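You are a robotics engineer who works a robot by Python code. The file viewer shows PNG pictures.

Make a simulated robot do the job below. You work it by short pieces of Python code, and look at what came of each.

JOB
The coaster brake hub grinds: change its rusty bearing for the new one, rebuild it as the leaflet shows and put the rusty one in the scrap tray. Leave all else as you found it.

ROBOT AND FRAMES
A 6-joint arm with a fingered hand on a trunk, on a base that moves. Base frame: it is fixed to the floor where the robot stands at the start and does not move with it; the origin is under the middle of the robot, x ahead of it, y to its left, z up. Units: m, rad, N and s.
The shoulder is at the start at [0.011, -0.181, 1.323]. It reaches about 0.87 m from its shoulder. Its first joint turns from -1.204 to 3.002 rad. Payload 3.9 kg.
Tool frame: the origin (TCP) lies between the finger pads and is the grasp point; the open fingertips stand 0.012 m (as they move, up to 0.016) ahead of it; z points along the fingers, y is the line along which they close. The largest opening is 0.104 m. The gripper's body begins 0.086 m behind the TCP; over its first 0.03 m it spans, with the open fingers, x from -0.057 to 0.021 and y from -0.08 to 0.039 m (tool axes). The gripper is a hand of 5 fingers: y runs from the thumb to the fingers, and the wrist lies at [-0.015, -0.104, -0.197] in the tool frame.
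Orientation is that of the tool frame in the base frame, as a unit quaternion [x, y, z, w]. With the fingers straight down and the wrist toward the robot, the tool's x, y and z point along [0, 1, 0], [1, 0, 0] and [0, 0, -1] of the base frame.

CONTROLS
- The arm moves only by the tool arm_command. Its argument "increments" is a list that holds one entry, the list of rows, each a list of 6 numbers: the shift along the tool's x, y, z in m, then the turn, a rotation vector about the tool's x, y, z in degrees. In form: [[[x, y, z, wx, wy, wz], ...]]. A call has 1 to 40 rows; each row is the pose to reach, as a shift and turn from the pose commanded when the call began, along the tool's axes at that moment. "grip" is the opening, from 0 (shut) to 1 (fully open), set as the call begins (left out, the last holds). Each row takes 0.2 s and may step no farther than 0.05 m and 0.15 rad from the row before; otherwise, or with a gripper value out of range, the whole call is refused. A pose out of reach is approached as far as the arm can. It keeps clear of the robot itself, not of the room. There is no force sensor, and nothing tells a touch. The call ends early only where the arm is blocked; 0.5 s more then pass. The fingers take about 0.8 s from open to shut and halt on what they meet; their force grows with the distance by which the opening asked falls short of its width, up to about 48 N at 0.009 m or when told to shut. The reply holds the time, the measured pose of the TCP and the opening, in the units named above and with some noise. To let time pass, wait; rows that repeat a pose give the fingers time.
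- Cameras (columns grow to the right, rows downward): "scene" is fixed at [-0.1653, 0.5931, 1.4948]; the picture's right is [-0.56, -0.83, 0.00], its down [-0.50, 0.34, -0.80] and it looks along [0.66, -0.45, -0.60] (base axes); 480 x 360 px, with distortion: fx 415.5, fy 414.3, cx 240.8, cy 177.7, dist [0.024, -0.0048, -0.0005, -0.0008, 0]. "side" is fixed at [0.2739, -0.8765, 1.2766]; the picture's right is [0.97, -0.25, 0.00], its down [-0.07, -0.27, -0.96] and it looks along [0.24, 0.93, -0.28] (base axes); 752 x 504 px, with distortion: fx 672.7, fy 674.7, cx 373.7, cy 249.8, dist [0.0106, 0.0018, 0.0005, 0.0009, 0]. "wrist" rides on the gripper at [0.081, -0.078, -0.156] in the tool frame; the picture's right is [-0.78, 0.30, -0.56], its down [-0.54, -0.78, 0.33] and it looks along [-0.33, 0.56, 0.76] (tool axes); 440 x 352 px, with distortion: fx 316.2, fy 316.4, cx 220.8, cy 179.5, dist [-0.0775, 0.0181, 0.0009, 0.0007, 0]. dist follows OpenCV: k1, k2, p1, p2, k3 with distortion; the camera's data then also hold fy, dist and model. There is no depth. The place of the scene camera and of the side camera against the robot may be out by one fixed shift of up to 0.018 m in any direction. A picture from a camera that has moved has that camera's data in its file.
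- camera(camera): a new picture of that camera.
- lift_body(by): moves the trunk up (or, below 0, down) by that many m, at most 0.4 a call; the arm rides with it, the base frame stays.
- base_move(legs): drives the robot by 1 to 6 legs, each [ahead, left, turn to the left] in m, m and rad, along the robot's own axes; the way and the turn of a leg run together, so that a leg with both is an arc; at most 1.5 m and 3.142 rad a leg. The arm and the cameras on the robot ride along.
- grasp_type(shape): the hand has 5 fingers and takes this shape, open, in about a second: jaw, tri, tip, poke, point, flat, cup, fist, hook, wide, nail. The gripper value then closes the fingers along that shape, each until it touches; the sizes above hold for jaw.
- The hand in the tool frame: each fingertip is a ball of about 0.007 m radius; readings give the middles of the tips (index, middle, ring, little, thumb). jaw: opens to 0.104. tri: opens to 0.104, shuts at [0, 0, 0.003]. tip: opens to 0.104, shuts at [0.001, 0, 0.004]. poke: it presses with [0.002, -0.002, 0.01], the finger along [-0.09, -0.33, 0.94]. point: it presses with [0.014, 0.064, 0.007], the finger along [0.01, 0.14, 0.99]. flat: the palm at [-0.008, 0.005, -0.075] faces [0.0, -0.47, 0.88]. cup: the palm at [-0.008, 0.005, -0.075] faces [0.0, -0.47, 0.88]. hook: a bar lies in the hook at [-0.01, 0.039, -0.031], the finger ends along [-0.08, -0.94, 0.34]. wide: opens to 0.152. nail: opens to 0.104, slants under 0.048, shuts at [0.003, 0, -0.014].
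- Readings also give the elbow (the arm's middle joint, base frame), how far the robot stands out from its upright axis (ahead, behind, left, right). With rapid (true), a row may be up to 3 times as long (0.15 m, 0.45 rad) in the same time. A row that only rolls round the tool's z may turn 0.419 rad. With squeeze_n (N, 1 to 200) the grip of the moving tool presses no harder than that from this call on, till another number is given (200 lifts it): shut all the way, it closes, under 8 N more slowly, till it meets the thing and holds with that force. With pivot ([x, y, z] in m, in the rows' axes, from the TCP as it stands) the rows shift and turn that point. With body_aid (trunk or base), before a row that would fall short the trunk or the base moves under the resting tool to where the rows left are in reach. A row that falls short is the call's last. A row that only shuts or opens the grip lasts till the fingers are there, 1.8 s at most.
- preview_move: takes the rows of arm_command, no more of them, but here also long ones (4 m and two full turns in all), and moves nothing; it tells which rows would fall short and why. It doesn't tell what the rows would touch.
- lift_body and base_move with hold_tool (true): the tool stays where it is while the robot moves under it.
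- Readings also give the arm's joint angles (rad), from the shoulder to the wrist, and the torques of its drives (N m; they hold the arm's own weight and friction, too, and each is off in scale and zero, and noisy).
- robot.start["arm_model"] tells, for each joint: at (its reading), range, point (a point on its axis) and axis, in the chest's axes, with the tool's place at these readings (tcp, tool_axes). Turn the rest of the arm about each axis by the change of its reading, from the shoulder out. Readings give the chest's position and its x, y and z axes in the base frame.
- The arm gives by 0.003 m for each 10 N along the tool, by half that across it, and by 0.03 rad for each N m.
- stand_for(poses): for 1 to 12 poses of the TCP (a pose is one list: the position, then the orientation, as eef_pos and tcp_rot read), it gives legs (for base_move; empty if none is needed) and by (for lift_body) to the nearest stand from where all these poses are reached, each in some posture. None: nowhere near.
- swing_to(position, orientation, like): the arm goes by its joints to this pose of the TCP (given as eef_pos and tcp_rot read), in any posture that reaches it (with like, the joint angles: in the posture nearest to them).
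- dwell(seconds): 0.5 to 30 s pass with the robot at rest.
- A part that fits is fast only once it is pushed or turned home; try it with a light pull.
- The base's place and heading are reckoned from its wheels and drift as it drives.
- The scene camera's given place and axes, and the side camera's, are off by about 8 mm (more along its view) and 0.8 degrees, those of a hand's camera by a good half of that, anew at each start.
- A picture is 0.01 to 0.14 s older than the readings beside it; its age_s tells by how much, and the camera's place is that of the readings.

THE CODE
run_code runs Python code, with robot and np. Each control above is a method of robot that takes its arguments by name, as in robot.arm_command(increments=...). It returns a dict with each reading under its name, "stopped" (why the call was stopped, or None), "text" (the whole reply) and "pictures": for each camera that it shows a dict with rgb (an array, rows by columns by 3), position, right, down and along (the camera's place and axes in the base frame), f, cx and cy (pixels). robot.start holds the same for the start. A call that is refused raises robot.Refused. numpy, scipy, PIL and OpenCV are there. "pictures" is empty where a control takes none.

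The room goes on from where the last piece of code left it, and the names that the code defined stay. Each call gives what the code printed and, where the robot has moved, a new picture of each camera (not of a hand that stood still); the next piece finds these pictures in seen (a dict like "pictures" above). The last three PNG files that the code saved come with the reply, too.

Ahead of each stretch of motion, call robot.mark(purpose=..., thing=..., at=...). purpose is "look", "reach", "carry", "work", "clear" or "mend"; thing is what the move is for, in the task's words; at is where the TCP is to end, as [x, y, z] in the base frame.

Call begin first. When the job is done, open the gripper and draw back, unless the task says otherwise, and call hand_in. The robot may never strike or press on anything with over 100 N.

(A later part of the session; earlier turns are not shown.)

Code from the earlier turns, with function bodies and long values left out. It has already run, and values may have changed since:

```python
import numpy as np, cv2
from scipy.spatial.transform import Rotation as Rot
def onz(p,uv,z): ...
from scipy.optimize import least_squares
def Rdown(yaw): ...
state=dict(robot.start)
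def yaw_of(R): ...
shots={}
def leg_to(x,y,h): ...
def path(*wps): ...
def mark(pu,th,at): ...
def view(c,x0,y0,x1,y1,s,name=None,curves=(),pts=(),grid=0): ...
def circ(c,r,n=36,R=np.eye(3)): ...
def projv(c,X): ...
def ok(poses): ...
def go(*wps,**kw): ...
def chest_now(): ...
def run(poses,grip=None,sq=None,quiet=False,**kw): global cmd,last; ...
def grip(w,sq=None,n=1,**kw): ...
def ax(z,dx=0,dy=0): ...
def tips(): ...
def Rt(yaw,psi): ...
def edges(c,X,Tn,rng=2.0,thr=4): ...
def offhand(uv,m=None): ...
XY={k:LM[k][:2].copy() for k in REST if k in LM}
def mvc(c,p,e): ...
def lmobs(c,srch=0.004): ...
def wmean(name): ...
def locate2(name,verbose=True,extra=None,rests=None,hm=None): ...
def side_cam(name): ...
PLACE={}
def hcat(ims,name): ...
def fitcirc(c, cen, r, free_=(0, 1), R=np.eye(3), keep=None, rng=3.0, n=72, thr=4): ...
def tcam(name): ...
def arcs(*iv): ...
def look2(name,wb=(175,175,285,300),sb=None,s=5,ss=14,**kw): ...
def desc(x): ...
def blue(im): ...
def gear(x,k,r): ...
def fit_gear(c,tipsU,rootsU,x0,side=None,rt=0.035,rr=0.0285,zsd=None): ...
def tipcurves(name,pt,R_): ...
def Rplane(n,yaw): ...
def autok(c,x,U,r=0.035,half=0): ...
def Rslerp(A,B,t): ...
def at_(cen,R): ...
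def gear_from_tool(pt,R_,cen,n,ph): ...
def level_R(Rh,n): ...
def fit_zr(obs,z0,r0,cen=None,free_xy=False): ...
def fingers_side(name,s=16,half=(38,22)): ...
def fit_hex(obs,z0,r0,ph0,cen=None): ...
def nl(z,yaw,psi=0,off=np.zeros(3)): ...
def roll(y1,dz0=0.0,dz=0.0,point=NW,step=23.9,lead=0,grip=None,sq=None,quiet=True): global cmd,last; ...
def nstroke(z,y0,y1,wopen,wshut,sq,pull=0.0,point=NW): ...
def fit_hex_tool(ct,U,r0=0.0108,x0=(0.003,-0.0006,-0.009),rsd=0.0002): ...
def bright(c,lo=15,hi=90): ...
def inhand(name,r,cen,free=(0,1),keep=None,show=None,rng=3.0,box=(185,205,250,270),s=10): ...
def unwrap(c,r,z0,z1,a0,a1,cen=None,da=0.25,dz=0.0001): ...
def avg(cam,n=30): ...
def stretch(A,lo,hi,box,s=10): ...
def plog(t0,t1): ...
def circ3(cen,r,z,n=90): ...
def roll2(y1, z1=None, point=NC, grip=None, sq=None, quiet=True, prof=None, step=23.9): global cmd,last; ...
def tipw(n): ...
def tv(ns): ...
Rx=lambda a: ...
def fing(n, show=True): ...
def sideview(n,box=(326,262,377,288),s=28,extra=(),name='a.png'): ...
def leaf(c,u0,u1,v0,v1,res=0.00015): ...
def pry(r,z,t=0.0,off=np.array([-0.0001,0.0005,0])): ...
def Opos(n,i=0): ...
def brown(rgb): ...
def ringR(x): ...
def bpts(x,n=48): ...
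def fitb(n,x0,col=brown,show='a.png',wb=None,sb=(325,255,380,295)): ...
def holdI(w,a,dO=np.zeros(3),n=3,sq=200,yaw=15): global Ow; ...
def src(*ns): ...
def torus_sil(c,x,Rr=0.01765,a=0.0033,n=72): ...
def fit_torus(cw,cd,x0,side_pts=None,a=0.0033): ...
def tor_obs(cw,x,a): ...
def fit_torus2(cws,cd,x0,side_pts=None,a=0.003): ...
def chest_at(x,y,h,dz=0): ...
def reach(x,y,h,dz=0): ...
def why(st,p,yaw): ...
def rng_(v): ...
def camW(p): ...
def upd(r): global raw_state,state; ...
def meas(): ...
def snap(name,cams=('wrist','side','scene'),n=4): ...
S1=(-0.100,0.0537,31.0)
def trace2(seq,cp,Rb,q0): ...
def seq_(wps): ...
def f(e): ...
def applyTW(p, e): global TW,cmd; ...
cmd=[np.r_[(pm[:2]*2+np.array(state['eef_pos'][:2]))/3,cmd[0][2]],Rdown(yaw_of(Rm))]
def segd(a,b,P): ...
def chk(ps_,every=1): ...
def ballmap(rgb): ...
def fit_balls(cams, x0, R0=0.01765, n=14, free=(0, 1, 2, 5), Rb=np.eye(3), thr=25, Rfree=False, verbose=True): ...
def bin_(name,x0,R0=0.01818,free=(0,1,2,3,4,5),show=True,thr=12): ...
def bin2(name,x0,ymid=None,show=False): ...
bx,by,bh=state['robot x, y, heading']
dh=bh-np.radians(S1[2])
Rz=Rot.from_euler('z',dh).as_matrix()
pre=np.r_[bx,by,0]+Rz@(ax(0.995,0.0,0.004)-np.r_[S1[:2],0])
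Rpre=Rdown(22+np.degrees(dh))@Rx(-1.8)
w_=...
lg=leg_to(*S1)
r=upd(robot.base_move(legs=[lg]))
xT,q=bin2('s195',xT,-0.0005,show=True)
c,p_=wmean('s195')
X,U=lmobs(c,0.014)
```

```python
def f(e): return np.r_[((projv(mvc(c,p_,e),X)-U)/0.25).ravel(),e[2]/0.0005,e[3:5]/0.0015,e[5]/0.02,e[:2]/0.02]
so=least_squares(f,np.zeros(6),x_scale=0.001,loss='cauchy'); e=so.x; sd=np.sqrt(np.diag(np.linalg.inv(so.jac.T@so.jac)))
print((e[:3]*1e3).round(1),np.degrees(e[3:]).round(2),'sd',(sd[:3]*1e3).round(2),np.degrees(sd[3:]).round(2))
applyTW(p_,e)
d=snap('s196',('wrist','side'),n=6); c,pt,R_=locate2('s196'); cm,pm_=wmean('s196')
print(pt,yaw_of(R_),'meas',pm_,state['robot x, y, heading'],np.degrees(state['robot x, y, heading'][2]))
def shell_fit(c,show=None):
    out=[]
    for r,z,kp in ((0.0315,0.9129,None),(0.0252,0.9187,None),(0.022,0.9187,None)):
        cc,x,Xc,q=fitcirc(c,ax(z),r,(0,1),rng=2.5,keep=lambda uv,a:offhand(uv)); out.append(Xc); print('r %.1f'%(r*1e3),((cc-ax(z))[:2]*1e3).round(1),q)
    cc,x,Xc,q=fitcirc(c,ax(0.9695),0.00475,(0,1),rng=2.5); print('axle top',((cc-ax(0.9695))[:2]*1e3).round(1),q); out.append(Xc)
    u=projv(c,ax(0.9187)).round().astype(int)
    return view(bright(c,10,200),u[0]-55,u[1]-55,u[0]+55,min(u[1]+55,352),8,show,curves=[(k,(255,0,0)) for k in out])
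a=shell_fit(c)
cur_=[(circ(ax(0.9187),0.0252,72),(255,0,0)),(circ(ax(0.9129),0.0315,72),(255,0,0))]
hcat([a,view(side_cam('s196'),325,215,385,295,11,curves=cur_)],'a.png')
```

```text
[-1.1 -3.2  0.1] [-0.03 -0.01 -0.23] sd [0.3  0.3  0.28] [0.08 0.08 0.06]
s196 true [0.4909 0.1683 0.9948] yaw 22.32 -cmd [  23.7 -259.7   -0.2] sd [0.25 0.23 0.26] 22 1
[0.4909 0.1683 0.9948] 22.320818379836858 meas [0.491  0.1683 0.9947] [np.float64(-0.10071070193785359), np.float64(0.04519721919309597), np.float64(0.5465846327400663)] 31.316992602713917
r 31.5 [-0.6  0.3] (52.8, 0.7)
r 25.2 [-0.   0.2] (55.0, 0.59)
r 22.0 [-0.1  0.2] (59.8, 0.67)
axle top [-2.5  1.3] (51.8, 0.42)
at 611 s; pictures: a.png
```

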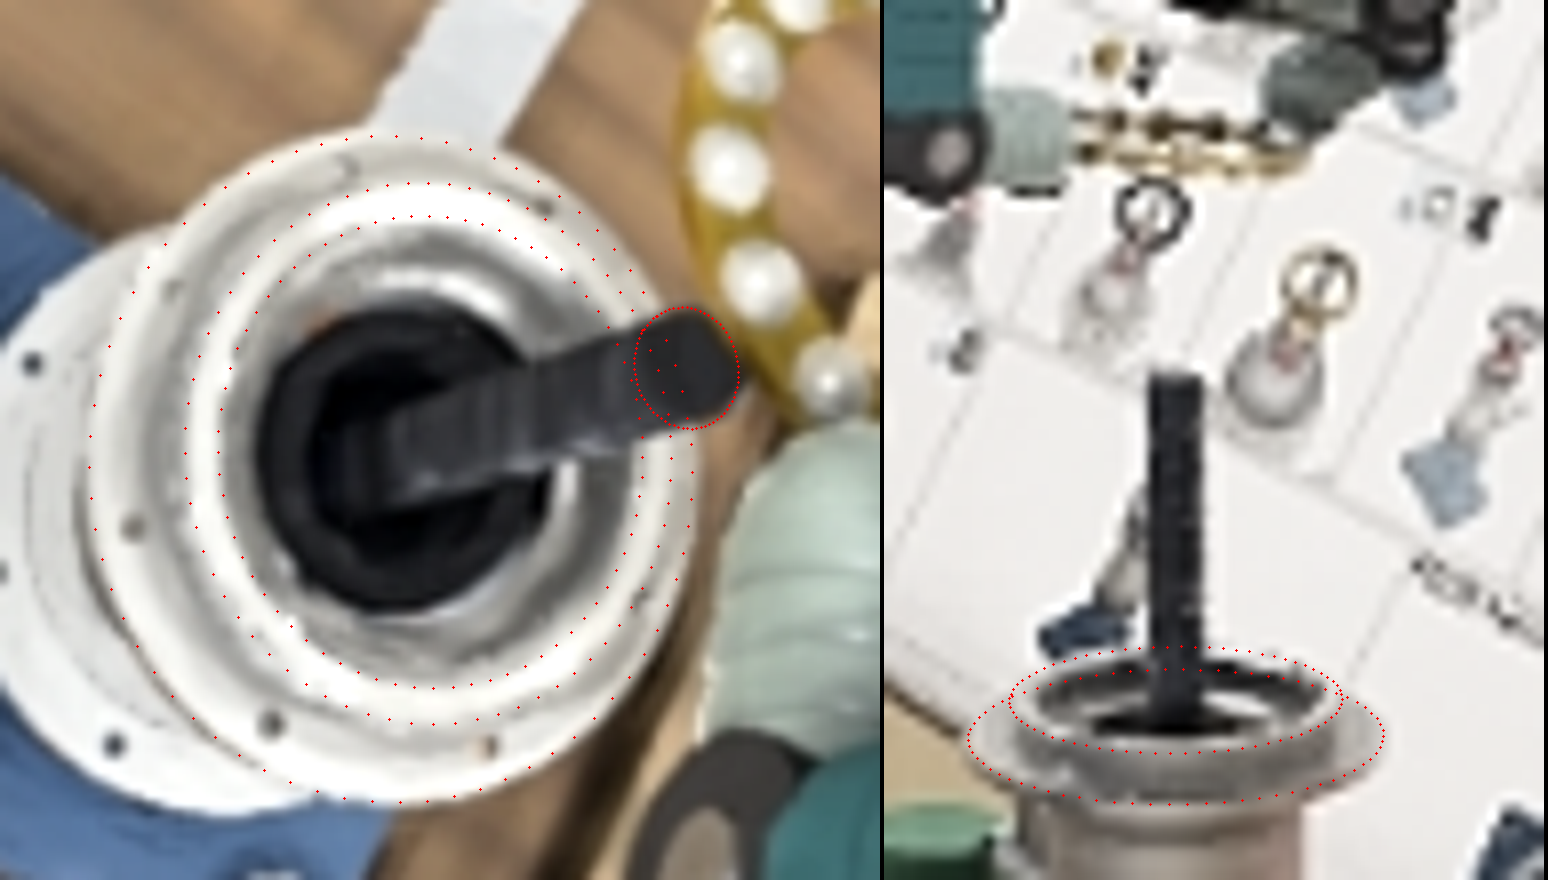

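```python
cmd=[pt.copy(),Rdown(22.25)@Rx(-1.8)]
RBp=Rt(22,5)@Rx(-1.8); PBt=np.array([0.0021,-0.0005,-0.0116])
SC=ax(0,-0.0002,0.0002)
def over(z,off=np.zeros(3)): return np.r_[(SC-RBp@PBt)[:2],z]-off
go((over(0.972),RBp,0.012,0.06),(over(0.934),RBp,0.02),(over(0.925),RBp,0.01))
d=snap('s197',('wrist','side'),n=5); c,pt,R_=locate2('s197'); xT,q=bin2('s197',xT,-0.0005)
print('ring centre-ax',((pt+R_@q-ax(0.9187))*1e3).round(1)); tips()
hcat([view(c,160,175,275,295,7),view(side_cam('s197'),322,250,382,292,16)],'a.png')
```

```text
t612.8 [0.4882 0.1608 0.9247] yaw 21.8 err [-1.9 -2.7 -0.3] [-0.04 -0.09 -0.02] w35.4 I [  1.9  24.9 -13.9] T [  2.8 -25.9 -15.1] 
s197 true [0.4904 0.1624 0.9256] yaw 21.74 -cmd [ 0.3 -1.   0.6] sd [0.22 0.2  0.33] 16 1
s197 bearing in tool [-1.5  3.1 -5.7] tilt [10.  -3.1] phase 81.7
   with y at pads [  2.4  -0.5 -12.7] px [225.81 238.11]
ring centre-ax [-0.  -0.6 19.8]
tips [[1.9, 24.9, -13.9], [-8.1, -3.1, -56.8], [2.8, -25.9, -15.1]] tau [17.54, -0.44, -0.13, 5.6, -0.75, 1.09, 0.02]
at 613 s; pictures: scene, wrist, side, a.png
```

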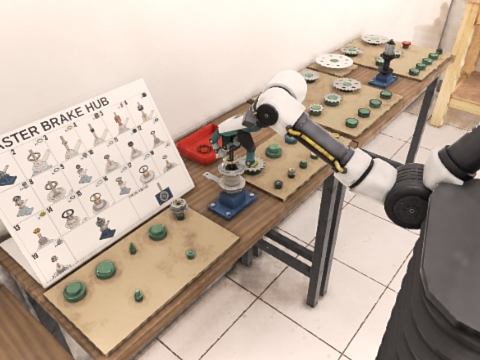

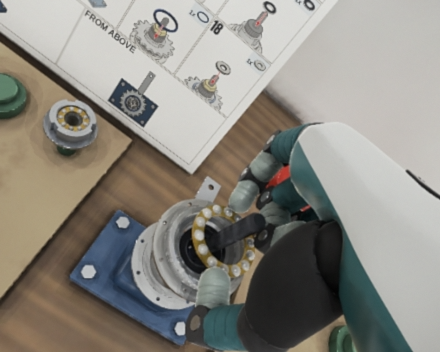

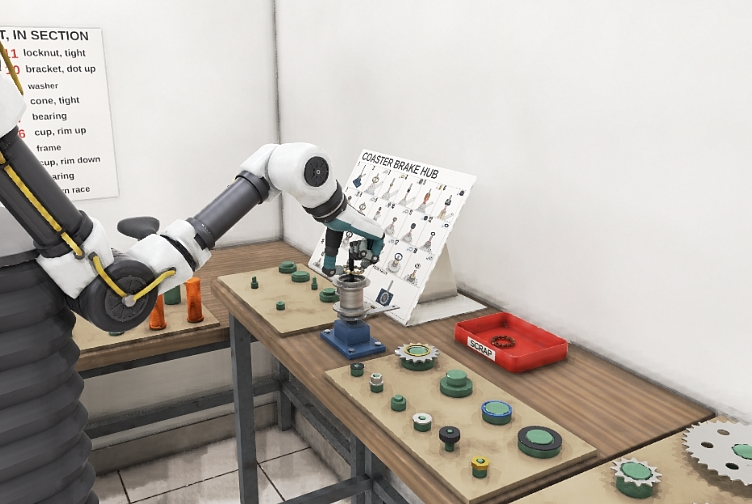

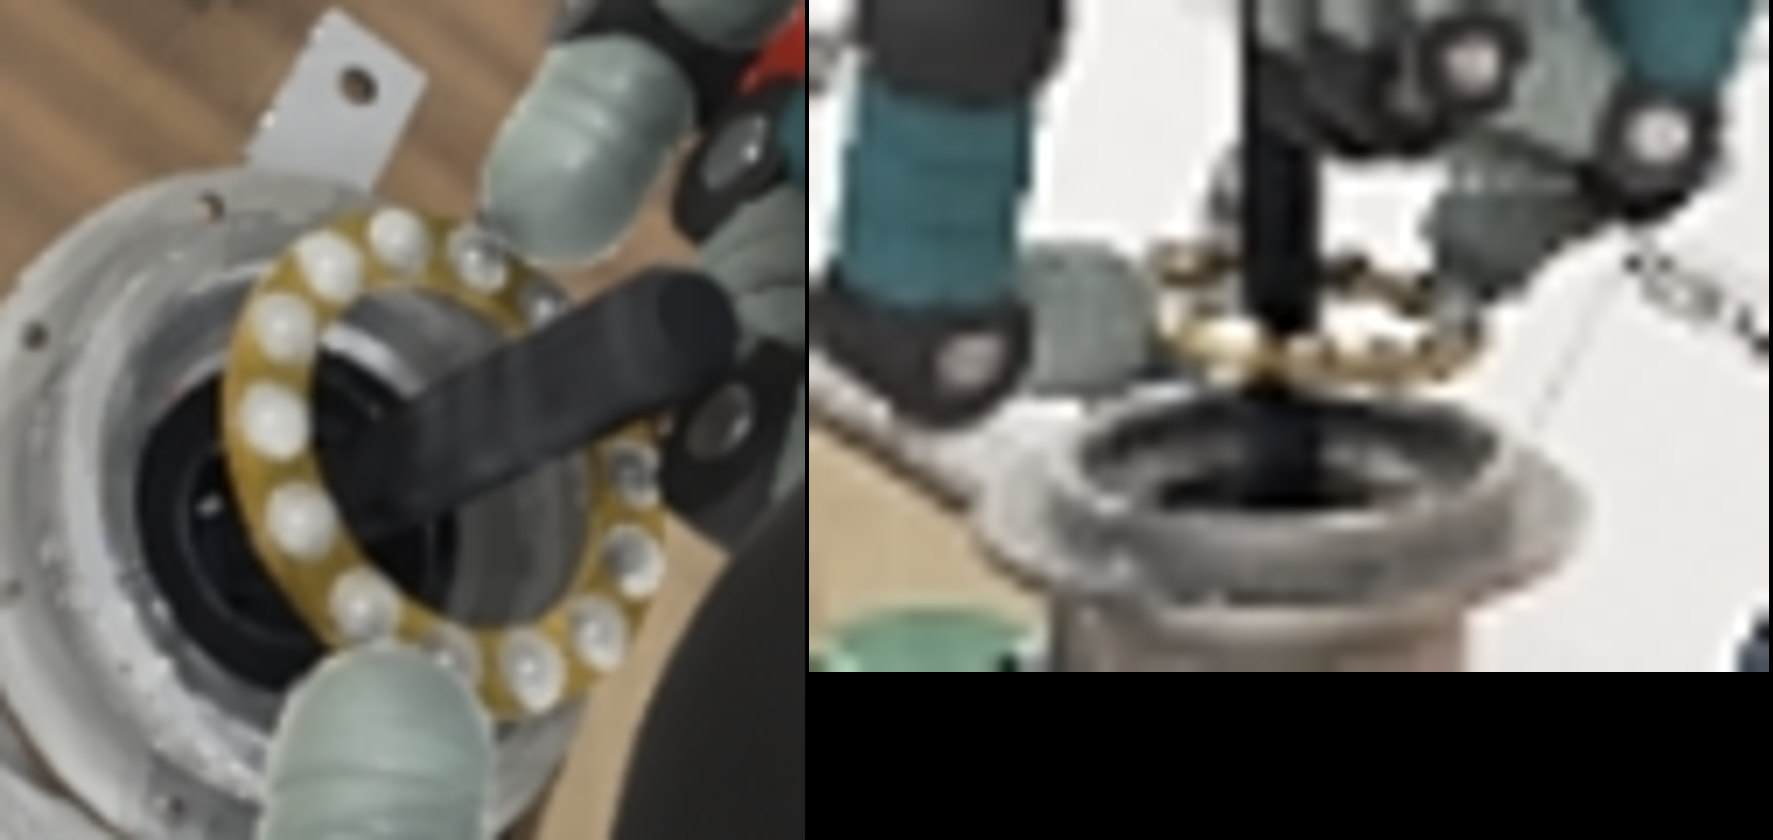

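```python
p0=cmd[0].copy(); dl=np.array([-0.0002,0.0007,-0.0123])
run([(p0+dl*[min(1,f*2),min(1,f*2),f],RBp) for f in (0.4,0.75,1.0)])
d=snap('s198',('wrist','side'),n=3); c,pt,R_=locate2('s198'); xT,q=bin2('s198',xT,-0.0005)
dq=pt+R_@q-ax(0.9187); print('ring centre-ax',(dq*1e3).round(1))
if np.hypot(dq[0]+0.0002,dq[1]-0.0002)<0.001:
    mark('clear','new bearing',cmd[0]+[0,0,0.06])
    grip(0.046,200)
    d=snap('s199',('wrist','side'),n=4); c,pt,R_=locate2('s199')
hcat([view(c,160,175,275,295,7),view(side_cam(list(shots)[-1]),322,250,382,292,16)],'a.png')
```

```text
t613.7 [0.4894 0.164  0.9131] yaw 21.7 err [-0.5 -0.1  0.4] [-0.06 -0.18 -0.15] w35.4 I [  1.9  24.9 -13.9] T [  2.8 -25.9 -15.1] 
s198 true [0.4905 0.164  0.9137] yaw 21.69 -cmd [ 0.6 -0.2  1. ] sd [0.21 0.16 0.29] 14 1
s198 bearing in tool [-0.4  2.2 -7.8] tilt [11.9 -4.5] phase 82.4
   with y at pads [  2.5  -0.5 -12.9] px [225.93 237.98]
ring centre-ax [0.  1.  8.1]
t614.9 [0.4897 0.1643 0.9148] yaw 21.7 err [-0.2  0.2  2.1] [-0.   -0.2  -0.18] w45.9 I [  0.6  29.7 -12.6] T [  0.  -30.6 -15.5] 
s199 true [0.4904 0.1641 0.9144] yaw 21.69 -cmd [0.5 0.  1.7] sd [0.2  0.16 0.27] 14 1
at 615 s; pictures: scene, wrist, side, a.png
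```

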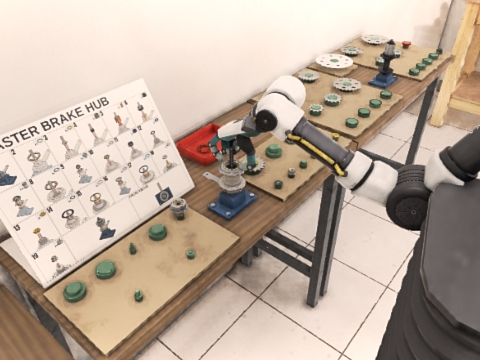

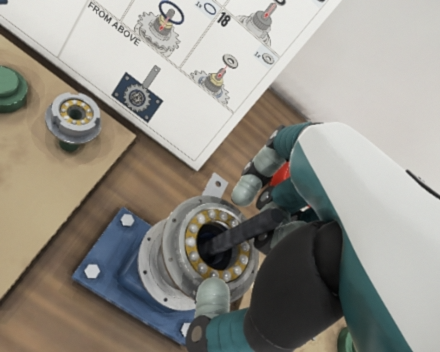

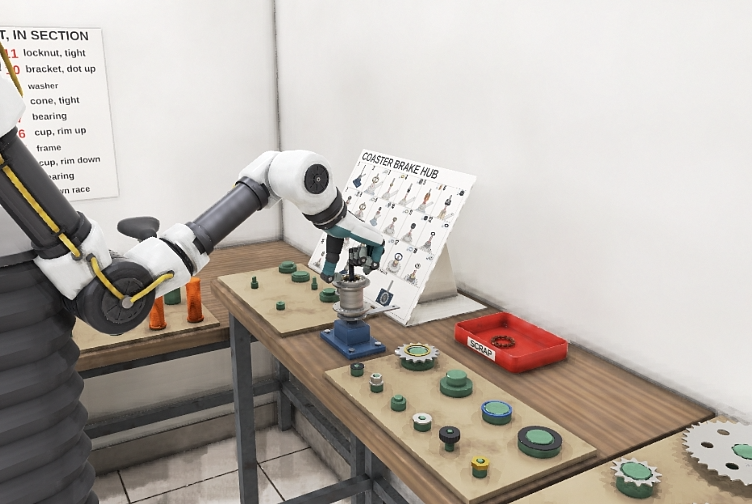

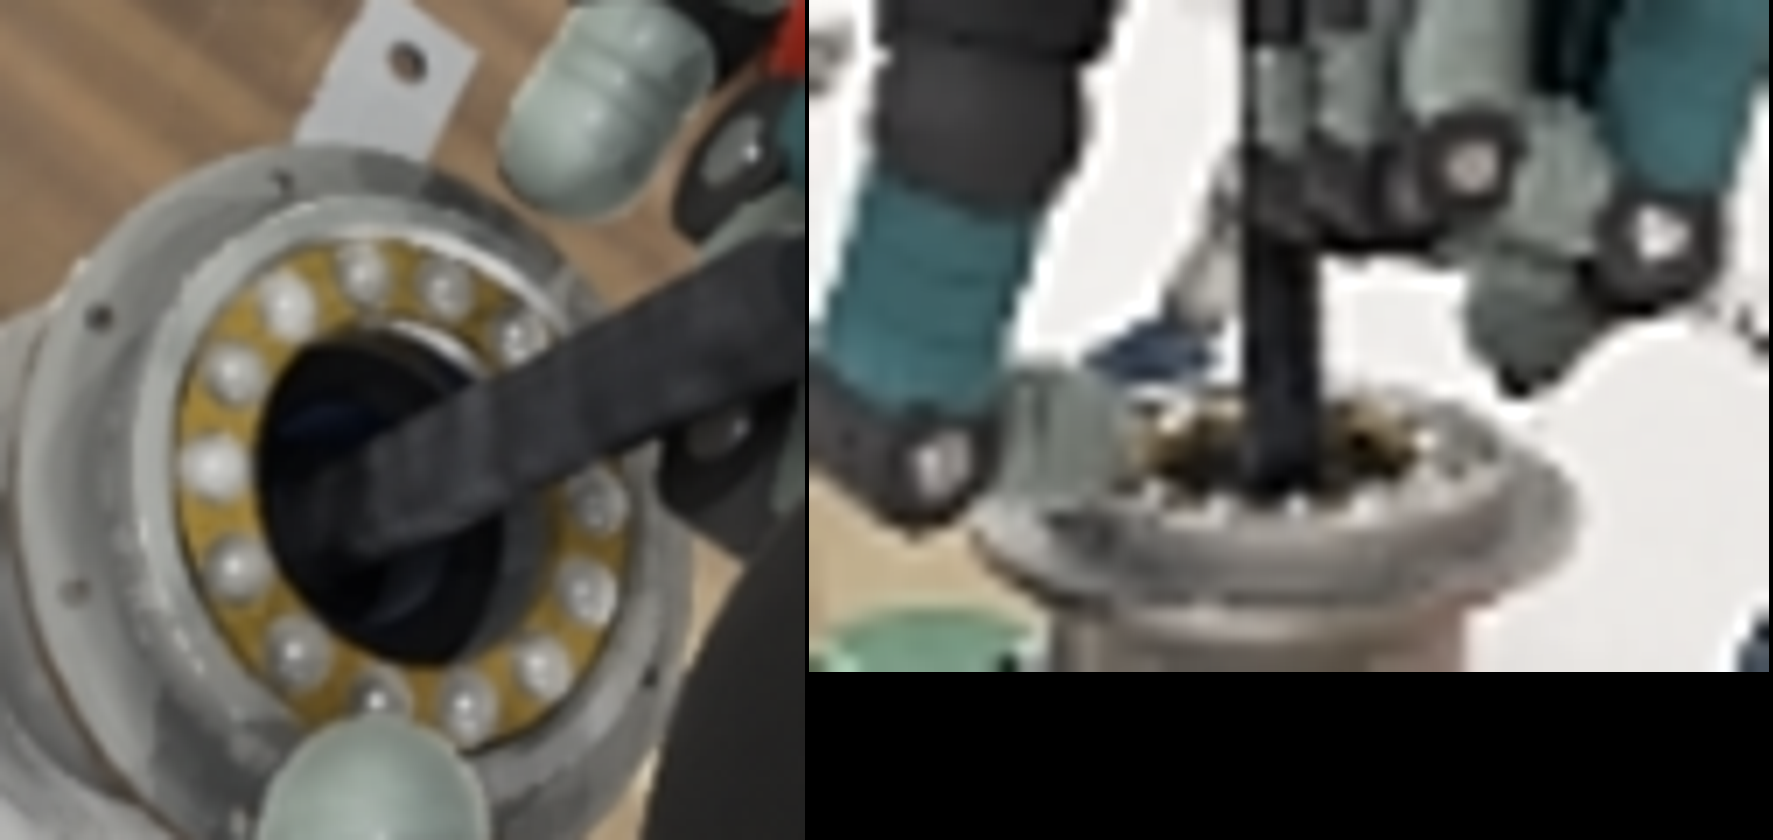

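```python
C0=onz(c,(218,244.5),0.9165); B0=onz(c,(190,241.5),0.9165)-C0
x_,Bp=fit_balls([c],np.r_[C0,0,0,np.arctan2(B0[1],B0[0])],R0=0.01818,free=(0,1,2,3,4,5),thr=10); print(((x_[:3]-ax(0.9187))*1e3).round(1))
x2,_=fit_balls([c],np.r_[C0,0,0,x_[5]],R0=0.01818,free=(0,1,3,4,5),thr=10); print(((x2[:3]-ax(0.9187))*1e3).round(1))
a=shell_fit(c)
hcat([a,view(c,35,80,115,165,10,grid=10)],'a.png'); tips()
print(PLACE)
plog(517,533)
```

```text
centre [0.4917 0.1627 0.914 ] tilt [ 0.8 -0.1] phase 134.5 R 18.18 [13] rms 0.43
[ 2.6 -1.2 -4.7]
centre [0.4901 0.1633 0.9165] tilt [1.5 1.2] phase 134.5 R 18.18 [13] rms 0.59
[ 1.  -0.6 -2.2]
r 31.5 [-0.7  0.4] (29.8, 0.46)
r 25.2 [-0.3 -0.3] (23.0, 0.24)
r 22.0 [-0.3 -0.1] (20.0, 0.42)
axle top [ 0.9 -1.3] (35.7, 0.51)
tips [[0.6, 29.7, -12.6], [-8.1, -3.1, -56.8], [0.0, -30.6, -15.5]] tau [15.62, -0.04, -0.07, 4.91, -0.64, 0.42, -0.02]
{'axle nut': {'rest': 'r2', 'cmd': [array([ 0.4814, -0.0229,  0.8328]), array([[-0.342 ,  0.9397,  0.    ],
       [ 0.9397,  0.342 ,  0.    ],
       [ 0.    ,  0.    , -1.    ]])], 'yaw': np.float64(19.999999999999996)}, 'washer': {'rest': 'r4', 'cmd': [array([ 0.5134, -0.137 ,  0.8145]), array([[-0.342 ,  0.9397,  0.    ],
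       [ 0.9397,  0.342 ,  0.    ],
       [ 0.    ,  0.    , -1.    ]])], 'yaw': np.float64(19.999999999999996)}, 'blue ring': {'rest': 'R3', 'cmd': [array([ 0.618 , -0.1408,  0.8161]), array([[-0.342 ,  0.9397,  0.    ],
       [ 0.9397,  0.342 ,  0.    ],
       [ 0.    ,  0.    , -1.    ]])], 'yaw': np.float64(19.999999999999996)}, 'sprocket': {'rest': 'R1', 'cmd': [array([0.5638, 0.0436, 0.8294]), array([[-0.7369,  0.4955,  0.4599],
       [ 0.3777,  0.8659, -0.3279],
       [-0.5607, -0.0679, -0.8252]])]}, 'locknut': {'rest': 'r6', 'cmd': [array([ 0.5447, -0.2507,  0.8179]), array([[-0.342 ,  0.9397,  0.    ],
       [ 0.9397,  0.342 ,  0.    ],
       [ 0.    ,  0.    , -1.    ]])], 'yaw': np.float64(19.999999999999996), 'true': array([ 0.5482, -0.2487,  0.8189])}, 'black washer': {'rest': 'r1', 'cmd': [array([0.4689, 0.0308, 0.8153]), array([[-0.342 ,  0.9397,  0.    ],
       [ 0.9397,  0.342 ,  0.    ],
       [ 0.    ,  0.    , -1.    ]])], 'yaw': np.float64(19.999999999999996), 'true': array([0.4699, 0.0317, 0.8148])}, 'cone': {'rest': 'r5', 'cmd': [array([ 0.5298, -0.1961,  0.8262]), array([[-0.342 ,  0.9397,  0.    ],
       [ 0.9397,  0.342 ,  0.    ],
       [ 0.    ,  0.    , -1.    ]])], 'yaw': np.float64(19.999999999999996), 'true': array([ 0.5324, -0.1941,  0.8265]), 'inh': array([ 0.004 , -0.0014, -0.0102])}, 'spacer': {'rest': 'R1', 'cmd': [array([0.5693, 0.0442, 0.8248]), array([[-0.3407,  0.9397, -0.0298],
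       [ 0.9361,  0.342 ,  0.0819],
       [ 0.0872,  0.    , -0.9962]])], 'yaw': np.float64(19.999999999999996), 'true': array([0.5714, 0.0446, 0.8236]), 'R': array([[-0.3407,  0.9397, -0.0298],
       [ 0.9361,  0.342 ,  0.0819],
       [ 0.0872,  0.    , -0.9962]])}, 'dust cap': {'rest': 'R4', 'cmd': [array([ 0.6379, -0.2169,  0.8162]), array([[-0.3401,  0.9397, -0.0358],
       [ 0.9345,  0.342 ,  0.0982],
       [ 0.1045,  0.    , -0.9945]])], 'yaw': np.float64(19.999999999999996), 'true': array([ 0.6396, -0.2151,  0.8168]), 'R': array([[-0.3401,  0.9397, -0.0358],
       [ 0.9345,  0.342 ,  0.0982],
       [ 0.1045,  0.    , -0.9945]])}, 'driver': {'rest': 'L4', 'cmd': [array([0.5111, 0.2969, 0.8411]), array([[-0.421 ,  0.9063, -0.0368],
       [ 0.9029,  0.4226,  0.079 ],
       [ 0.0872,  0.    , -0.9962]])], 'yaw': np.float64(25.0), 'true': array([0.5108, 0.2969, 0.842 ]), 'R': array([[-0.421 ,  0.9063, -0.0368],
       [ 0.9029,  0.4226,  0.079 ],
       [ 0.0872,  0.    , -0.9962]])}}
519.2 z0.9336 y  20.0 p 5 e [0.4 0.7 0.5] ez0.1 w41.1 I [  1.3  28.1 -14.5] T [  1.5 -27.4 -15.9] [-0.61, 1.05, 0.03]
520.2 z0.9196 y  20.0 p 5 e [ 0.9 -1.5 -0.9] ez0.1 w41.1 I [  1.3  28.1 -14.5] T [  1.5 -27.4 -15.9] [-0.69, 0.98, 0.03]
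521.1 z0.9196 y  20.0 p 5 e [ 1.1 -1.4 -0.8] ez0.0 w30.2 I [  2.3  21.5 -15. ] T [  2.2 -24.3 -14.8] [-0.69, 0.97, 0.0]
522.1 z0.9316 y  20.0 p 5 e [ 0.1 -0.4 -0.5] ez0.1 w27.3 I [  2.8  20.6 -12.6] T [  1.7 -22.6 -14.7] [-0.38, 0.85, 0.04]
523.5 z0.9716 y  20.0 p 5 e [ 0.2 -0.2 -0.8] ez0.1 w27.3 I [  2.8  20.6 -12.6] T [  1.7 -22.6 -14.7] [-0.48, 0.74, 0.02]
526.5 z0.8630 y  25.0 p 5 e [ 0.3 -1.1 -0.4] ez0.1 w27.2 I [  2.8  20.6 -12.6] T [  1.7 -22.6 -14.7] [-0.79, 1.22, 0.05]
528.0 z0.8425 y  25.0 p 5 e [ 0.1 -0.6  0.9] ez0.0 w27.3 I [  2.8  20.6 -12.6] T [  1.7 -22.6 -14.7] [-0.72, 0.9, 0.03]
528.4 z0.8411 y  25.0 p 5 e [-0.  -0.6  1.9] ez-0.0 w27.6 I [  1.4  20.6 -14.7] T [  1.7 -22.6 -14.7] [-0.5, 0.41, 0.01]
529.8 z0.8411 y  25.0 p 5 e [-0.6  0.2 -1.1] ez0.1 w42.9 I [  1.4  29.4 -12.7] T [  1.  -30.1 -15. ] [-0.8, 0.92, 0.0]
532.7 z0.9288 y  20.0 p 5 e [-0.8  0.3 -0.4] ez0.3 w42.7 I [  1.4  29.4 -12.7] T [  1.  -30.1 -15. ] [-0.67, 1.02, 0.03]
at 615 s; pictures: a.png
```

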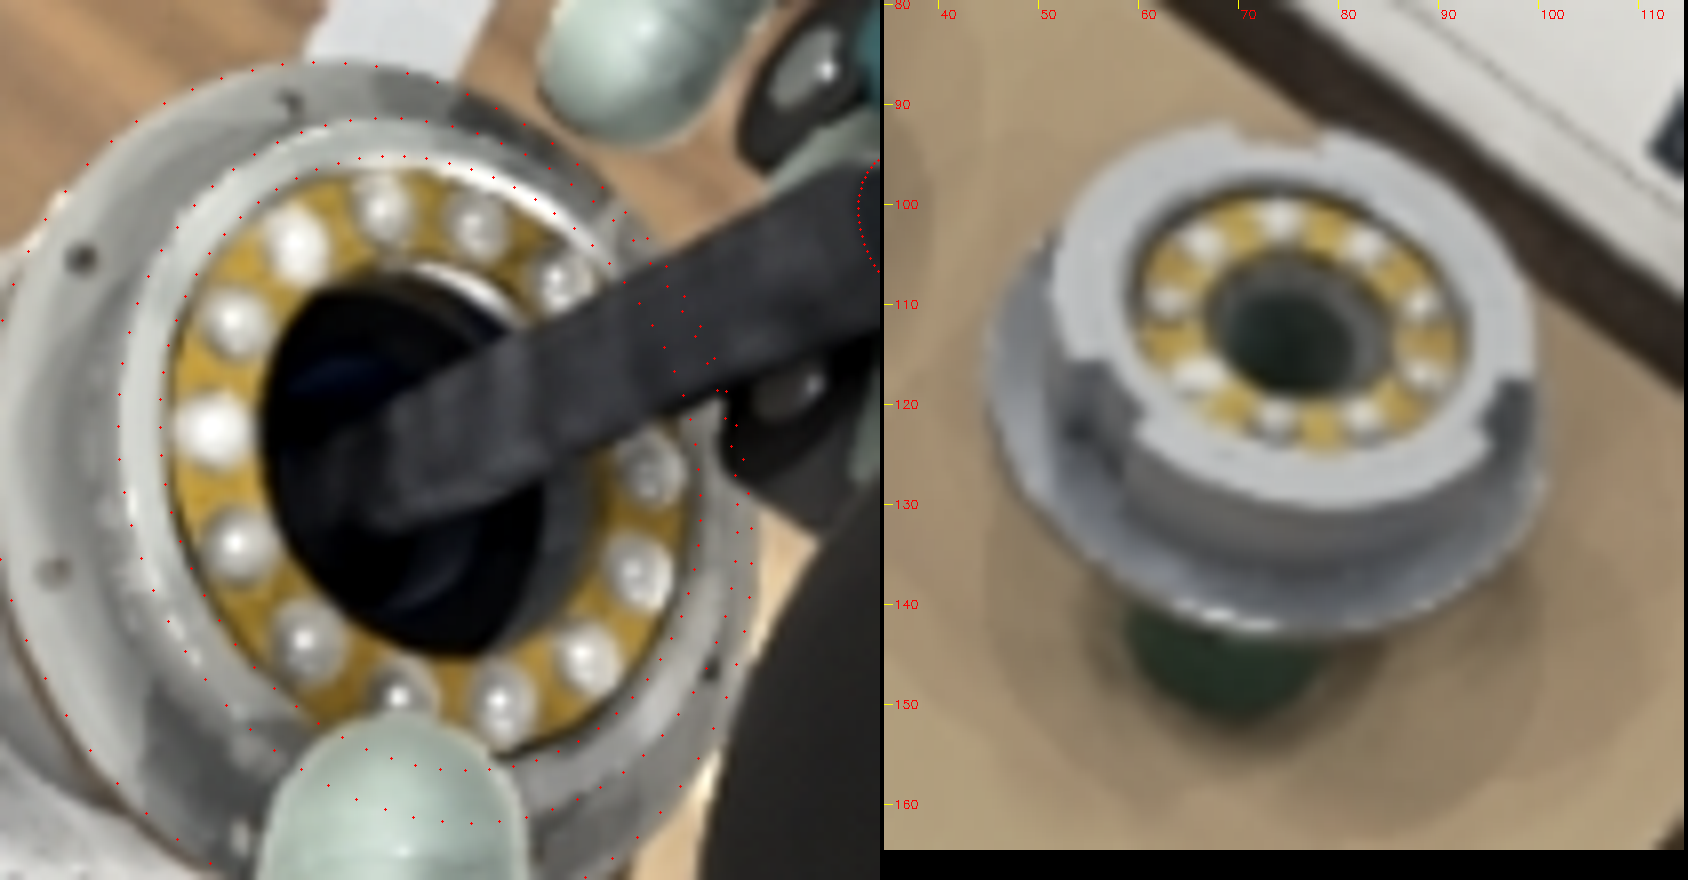

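```python
RD_=Rt(25,5); pD=np.array([0.5108,0.2969,0.842])
mark('reach','driver',pD)
p0=cmd[0].copy()
go((p0+[0,0,0.012],RBp,0.012),(p0+[0,0,0.058],RBp,0.025),(np.array([0.497,0.215,0.972]),Rt(24,5),0.03),(pD+[-0.001,-0.006,0.06],RD_,0.04),(pD+[0,0,0.022],RD_,0.02),grip=0.046,sq=200)
c,pt,R_=look2('s200',wb=(165,185,275,305),s=7,ss=16); tips()
def drv_fit(name,c,z,cen,show=None,free=(0,1)):
    cc,x,Xc,q=fitcirc(c,np.r_[cen[:2],z],0.0172,free,rng=3,keep=lambda uv,a:offhand(uv)); print('driver top',cc.round(4),'r %.1f'%((0.0172+x[5])*1e3),q); return cc,Xc
cc,Xc=drv_fit('s200',c,0.8555,XY['L4'])
hcat([view(c,165,185,275,305,7,curves=[(Xc,(255,0,0))]),view(side_cam('s200'),325,270,385,315,16,curves=[(Xc,(255,0,0))])],'a.png')
print('in tool',(R_.T@(cc-pt)*1e3).round(1))
```

```text
t617.4 [0.5098 0.2973 0.8634] yaw 25.1 err [-1.   0.4 -0.6] [-0.11 -0.22  0.08] w44.4 I [  0.6  29.7 -12.6] T [  0.4 -30.8 -14.2] 
s200 true [0.5103 0.2967 0.8638] yaw 25.16 -cmd [-0.5 -0.2 -0.2] sd [0.13 0.08 0.2 ] 8 2
tips [[0.6, 29.7, -12.6], [-8.8, -4.1, -47.5], [0.4, -30.8, -14.2]] tau [20.62, -2.89, -0.07, 6.43, -0.86, 1.0, 0.03]
driver top [0.5104 0.2994 0.8555] r 17.2 (21.6, 0.53)
in tool [1.7 1.2 8.5]
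at 617 s; pictures: scene, wrist, side, s200.png, a.png
```

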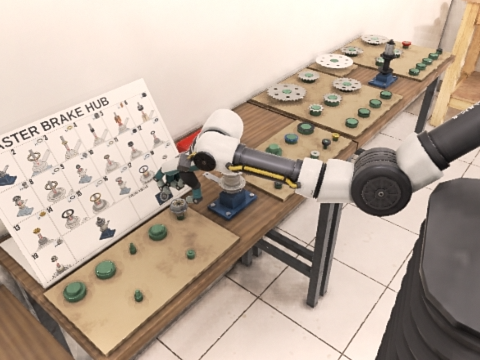

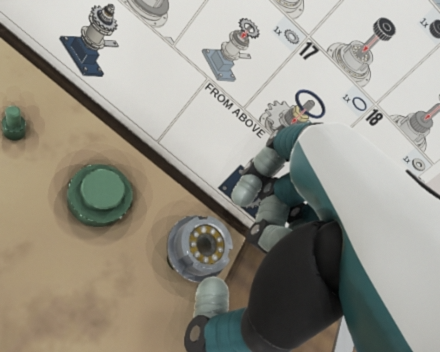

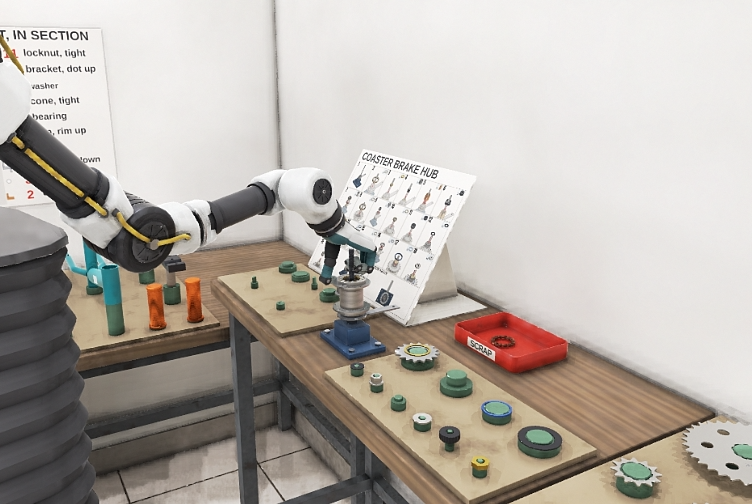

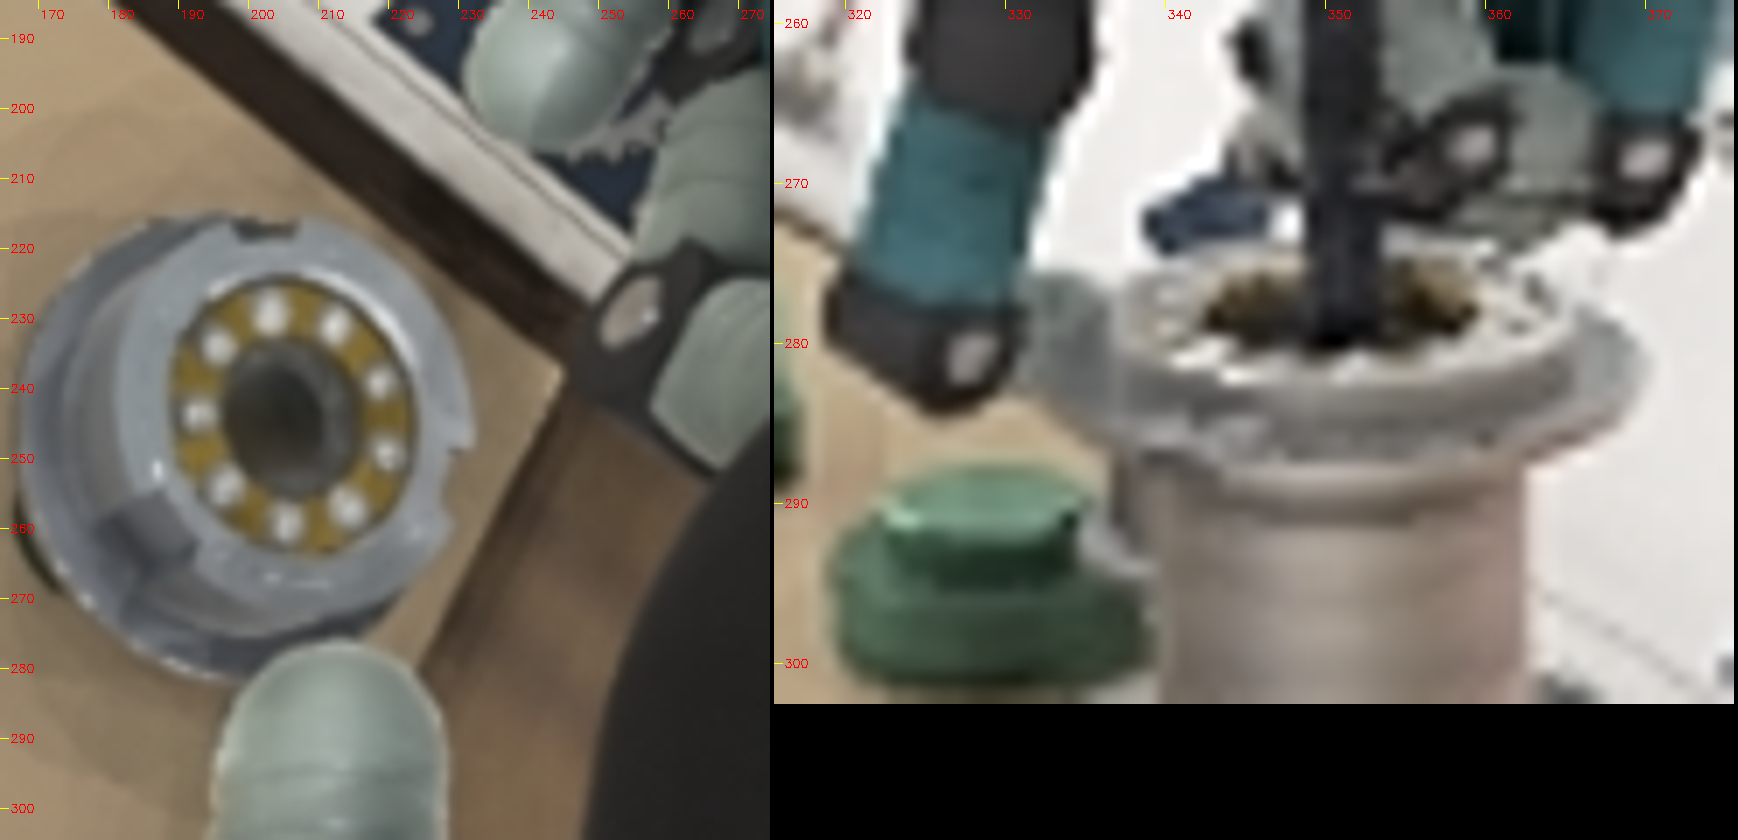

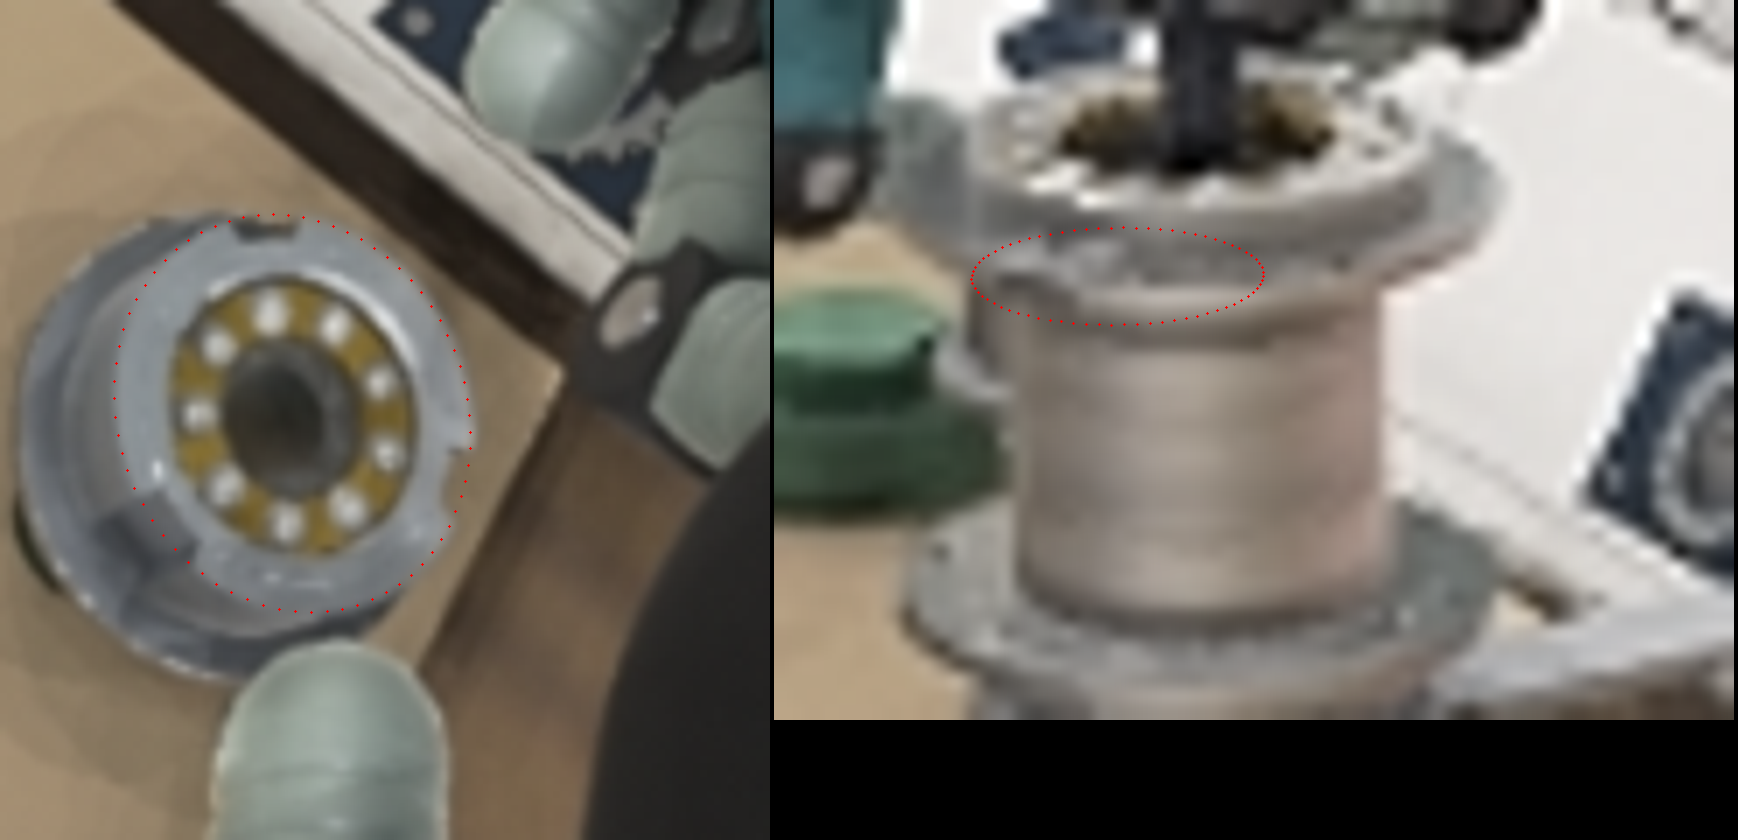

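```python
cA=locate2('s199',verbose=False)[0]; cB_=locate2('s197',verbose=False)[0]; cC=locate2('s196',verbose=False)[0]
def fit_multi(cams,cen,r,free=(0,1,2,5),keep=None,rng=2.5,thr=4,n=72):
    x=np.zeros(6); a=np.linspace(0,2*np.pi,n,endpoint=False); fr=list(free); cen=np.array(cen,float)
    def mk(x):
        M=ringR(x); return cen+x[:3]+(r+x[5])*np.c_[np.cos(a),np.sin(a),0*a]@M.T,np.c_[-np.sin(a),np.cos(a),0*a]@M.T
    for it in range(4):
        X,Tn=mk(x); ob=[]
        for c in cams:
            u,nr,w=edges(c,X,Tn,rng if it<2 else 1.2,thr)
            if c['rgb'].shape[1]==440: w=w*offhand(projv(c,X))
            if keep is not None: w=w*keep(c,X,np.degrees(a))
            ob.append((u,nr,w))
        def f(y):
            z=x.copy(); z[fr]=y; X=mk(z)[0]
            return np.concatenate([((projv(c,X)-u)*nr).sum(1)*w/0.3 for c,(u,nr,w) in zip(cams,ob)]+[z/[0.005,0.005,0.005,0.2,0.2,0.002]])
        s=least_squares(f,x[fr],loss='cauchy',x_scale=np.array([1e-3]*3+[.02,.02,1e-3])[fr]); x[fr]=s.x
    print('centre',(cen+x[:3]).round(4),'r %.1f'%((r+x[5])*1e3),'tilt',np.degrees(x[3:5]).round(1),[round(o[2].sum()) for o in ob])
    return cen+x[:3],r+x[5],mk(x)[0]
cams_=[c,cA,cB_,cC]
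t1=fit_multi(cams_,[0.5100,0.2992,0.8555],0.0172)
t2=fit_multi(cams_,[0.5100,0.2992,0.8545],0.0118)
def near(c,X,a):
    d=X[:,:2]-X[:,:2].mean(0); v=c['position'][:2]-X[:,:2].mean(0); return (d@v)/np.linalg.norm(d,axis=1)/np.linalg.norm(v)>-0.2
t3=fit_multi(cams_,[0.5096,0.299,0.8415],0.0215,keep=near)
cu=[(t[2],col) for t,col in ((t1,(255,0,0)),(t2,(0,255,0)),(t3,(0,0,255)))]
hcat([view(c,160,205,245,290,9,curves=cu),view(cA,35,80,115,165,9,curves=cu)],'a.png')
```

```text
centre [0.5089 0.2994 0.8579] r 17.2 tilt [0. 0.] [21, 62, 63, 63]
centre [0.5089 0.2992 0.8572] r 12.3 tilt [0. 0.] [18, 71, 72, 71]
centre [0.5092 0.2992 0.8446] r 20.7 tilt [0. 0.] [24, 36, 37, 38]
at 617 s; pictures: a.png
```

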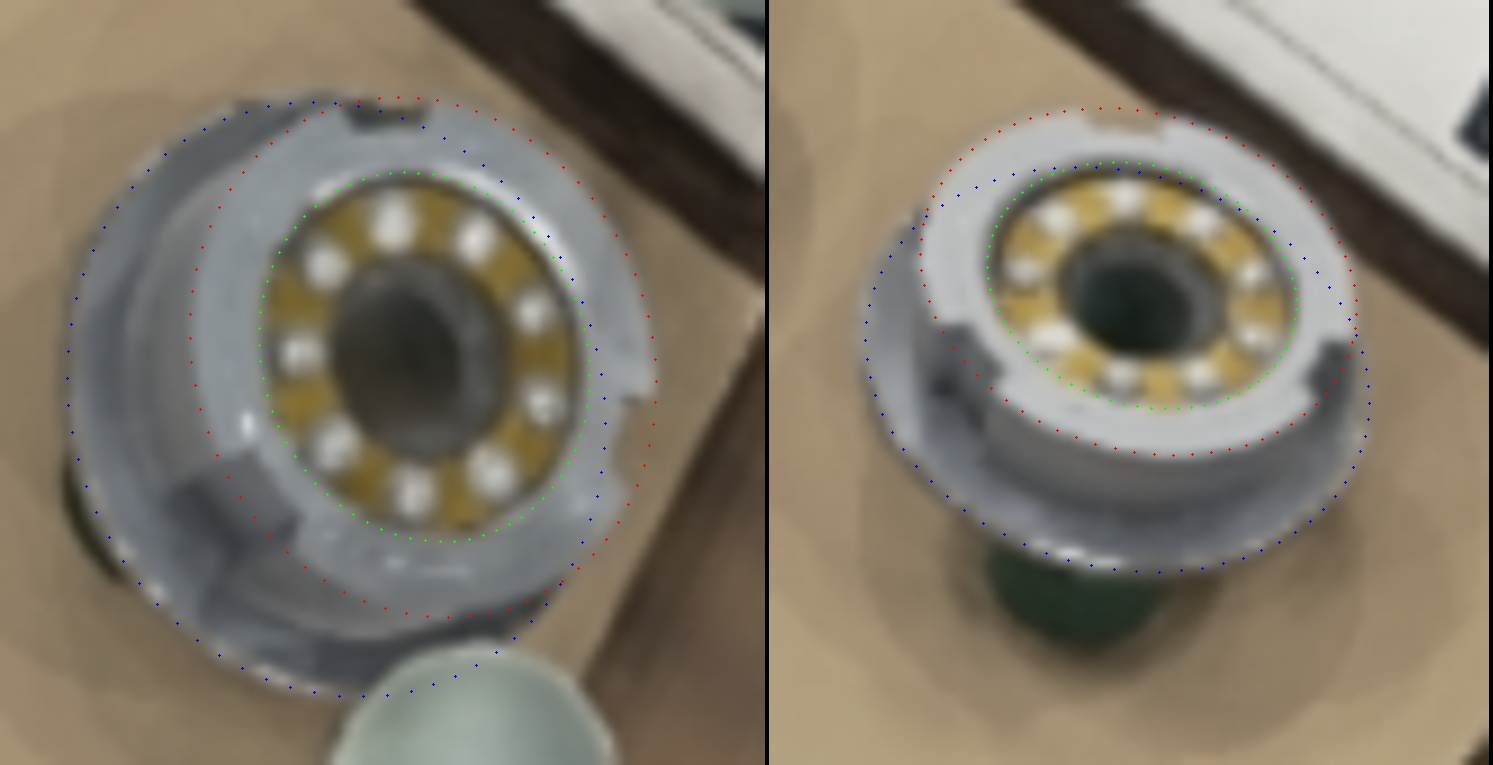

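```python
DT=np.array([0.5089,0.2993,0.8575]); off=pt-cmd[0]
pg=DT-RD_@np.array([0.0026,-0.0008,-0.0155])-off; print(pg)
p0=cmd[0].copy(); run([(p0+(pg-p0)*[min(1,f*2),min(1,f*2),f],RD_) for f in (0.35,0.7,0.92,1.0)],grip=0.041,sq=200)
grip(0.022,15)
d=snap('s201',('wrist','side'),n=3); c,pt,R_=locate2('s201')
t1=fit_multi([c],DT,0.0172,free=(0,1)); print('in tool',(R_.T@(t1[0]-pt)*1e3).round(1))
mark('carry','driver',ax(0.9185))
p0=cmd[0].copy(); run([(p0+[0,0,z],RD_) for z in (0.004,0.010,0.018,0.028)])
d=snap('s202',('wrist','side'),n=4); c2,pt,R_=locate2('s202')
t1b=fit_multi([c2],t1[0]+[0,0,0.028],0.0172,free=(0,1)); print('in tool',(R_.T@(t1b[0]-pt)*1e3).round(1))
hcat([view(c,165,185,275,305,7,curves=[(t1[2],(255,0,0))]),view(c2,165,185,275,305,7,curves=[(t1b[2],(255,0,0))])],'a.png')
```

```text
[0.5107 0.2988 0.842 ]
t618.3 [0.5099 0.2974 0.8426] yaw 25.0 err [-0.8 -1.4  0.6] [-0.22 -0.22 -0.02] w42.0 I [  0.9  28.3 -13.6] T [  0.8 -27.9 -15. ] 
t619.7 [0.5099 0.2972 0.8421] yaw 25.0 err [-0.8 -1.6  0.1] [-0.21 -0.2   0.01] w27.9 I [  2.1  20.  -14.2] T [  1.9 -23.7 -15.3] 
s201 true [0.5104 0.2979 0.8426] yaw 25.10 -cmd [-0.3 -0.9  0.6] sd [0.11 0.09 0.24] 7 2
centre [0.5079 0.2998 0.8575] r 17.2 tilt [0. 0.] [9]
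in tool [  4.1  -1.5 -14.6]
t621.0 [0.5087 0.2966 0.8692] yaw 25.1 err [-2.  -2.2 -0.8] [-0.22  0.02  0.07] w27.0 I [  2.5  20.2 -13.1] T [  2.2 -22.3 -15.2] 
s202 true [0.51   0.2981 0.8699] yaw 25.12 -cmd [-0.7 -0.7 -0.1] sd [0.15 0.08 0.25] 9 2
centre [0.5068 0.3003 0.8855] r 17.2 tilt [0. 0.] [9]
in tool [  4.7  -2.  -15.3]
at 621 s; pictures: scene, wrist, side, a.png
```

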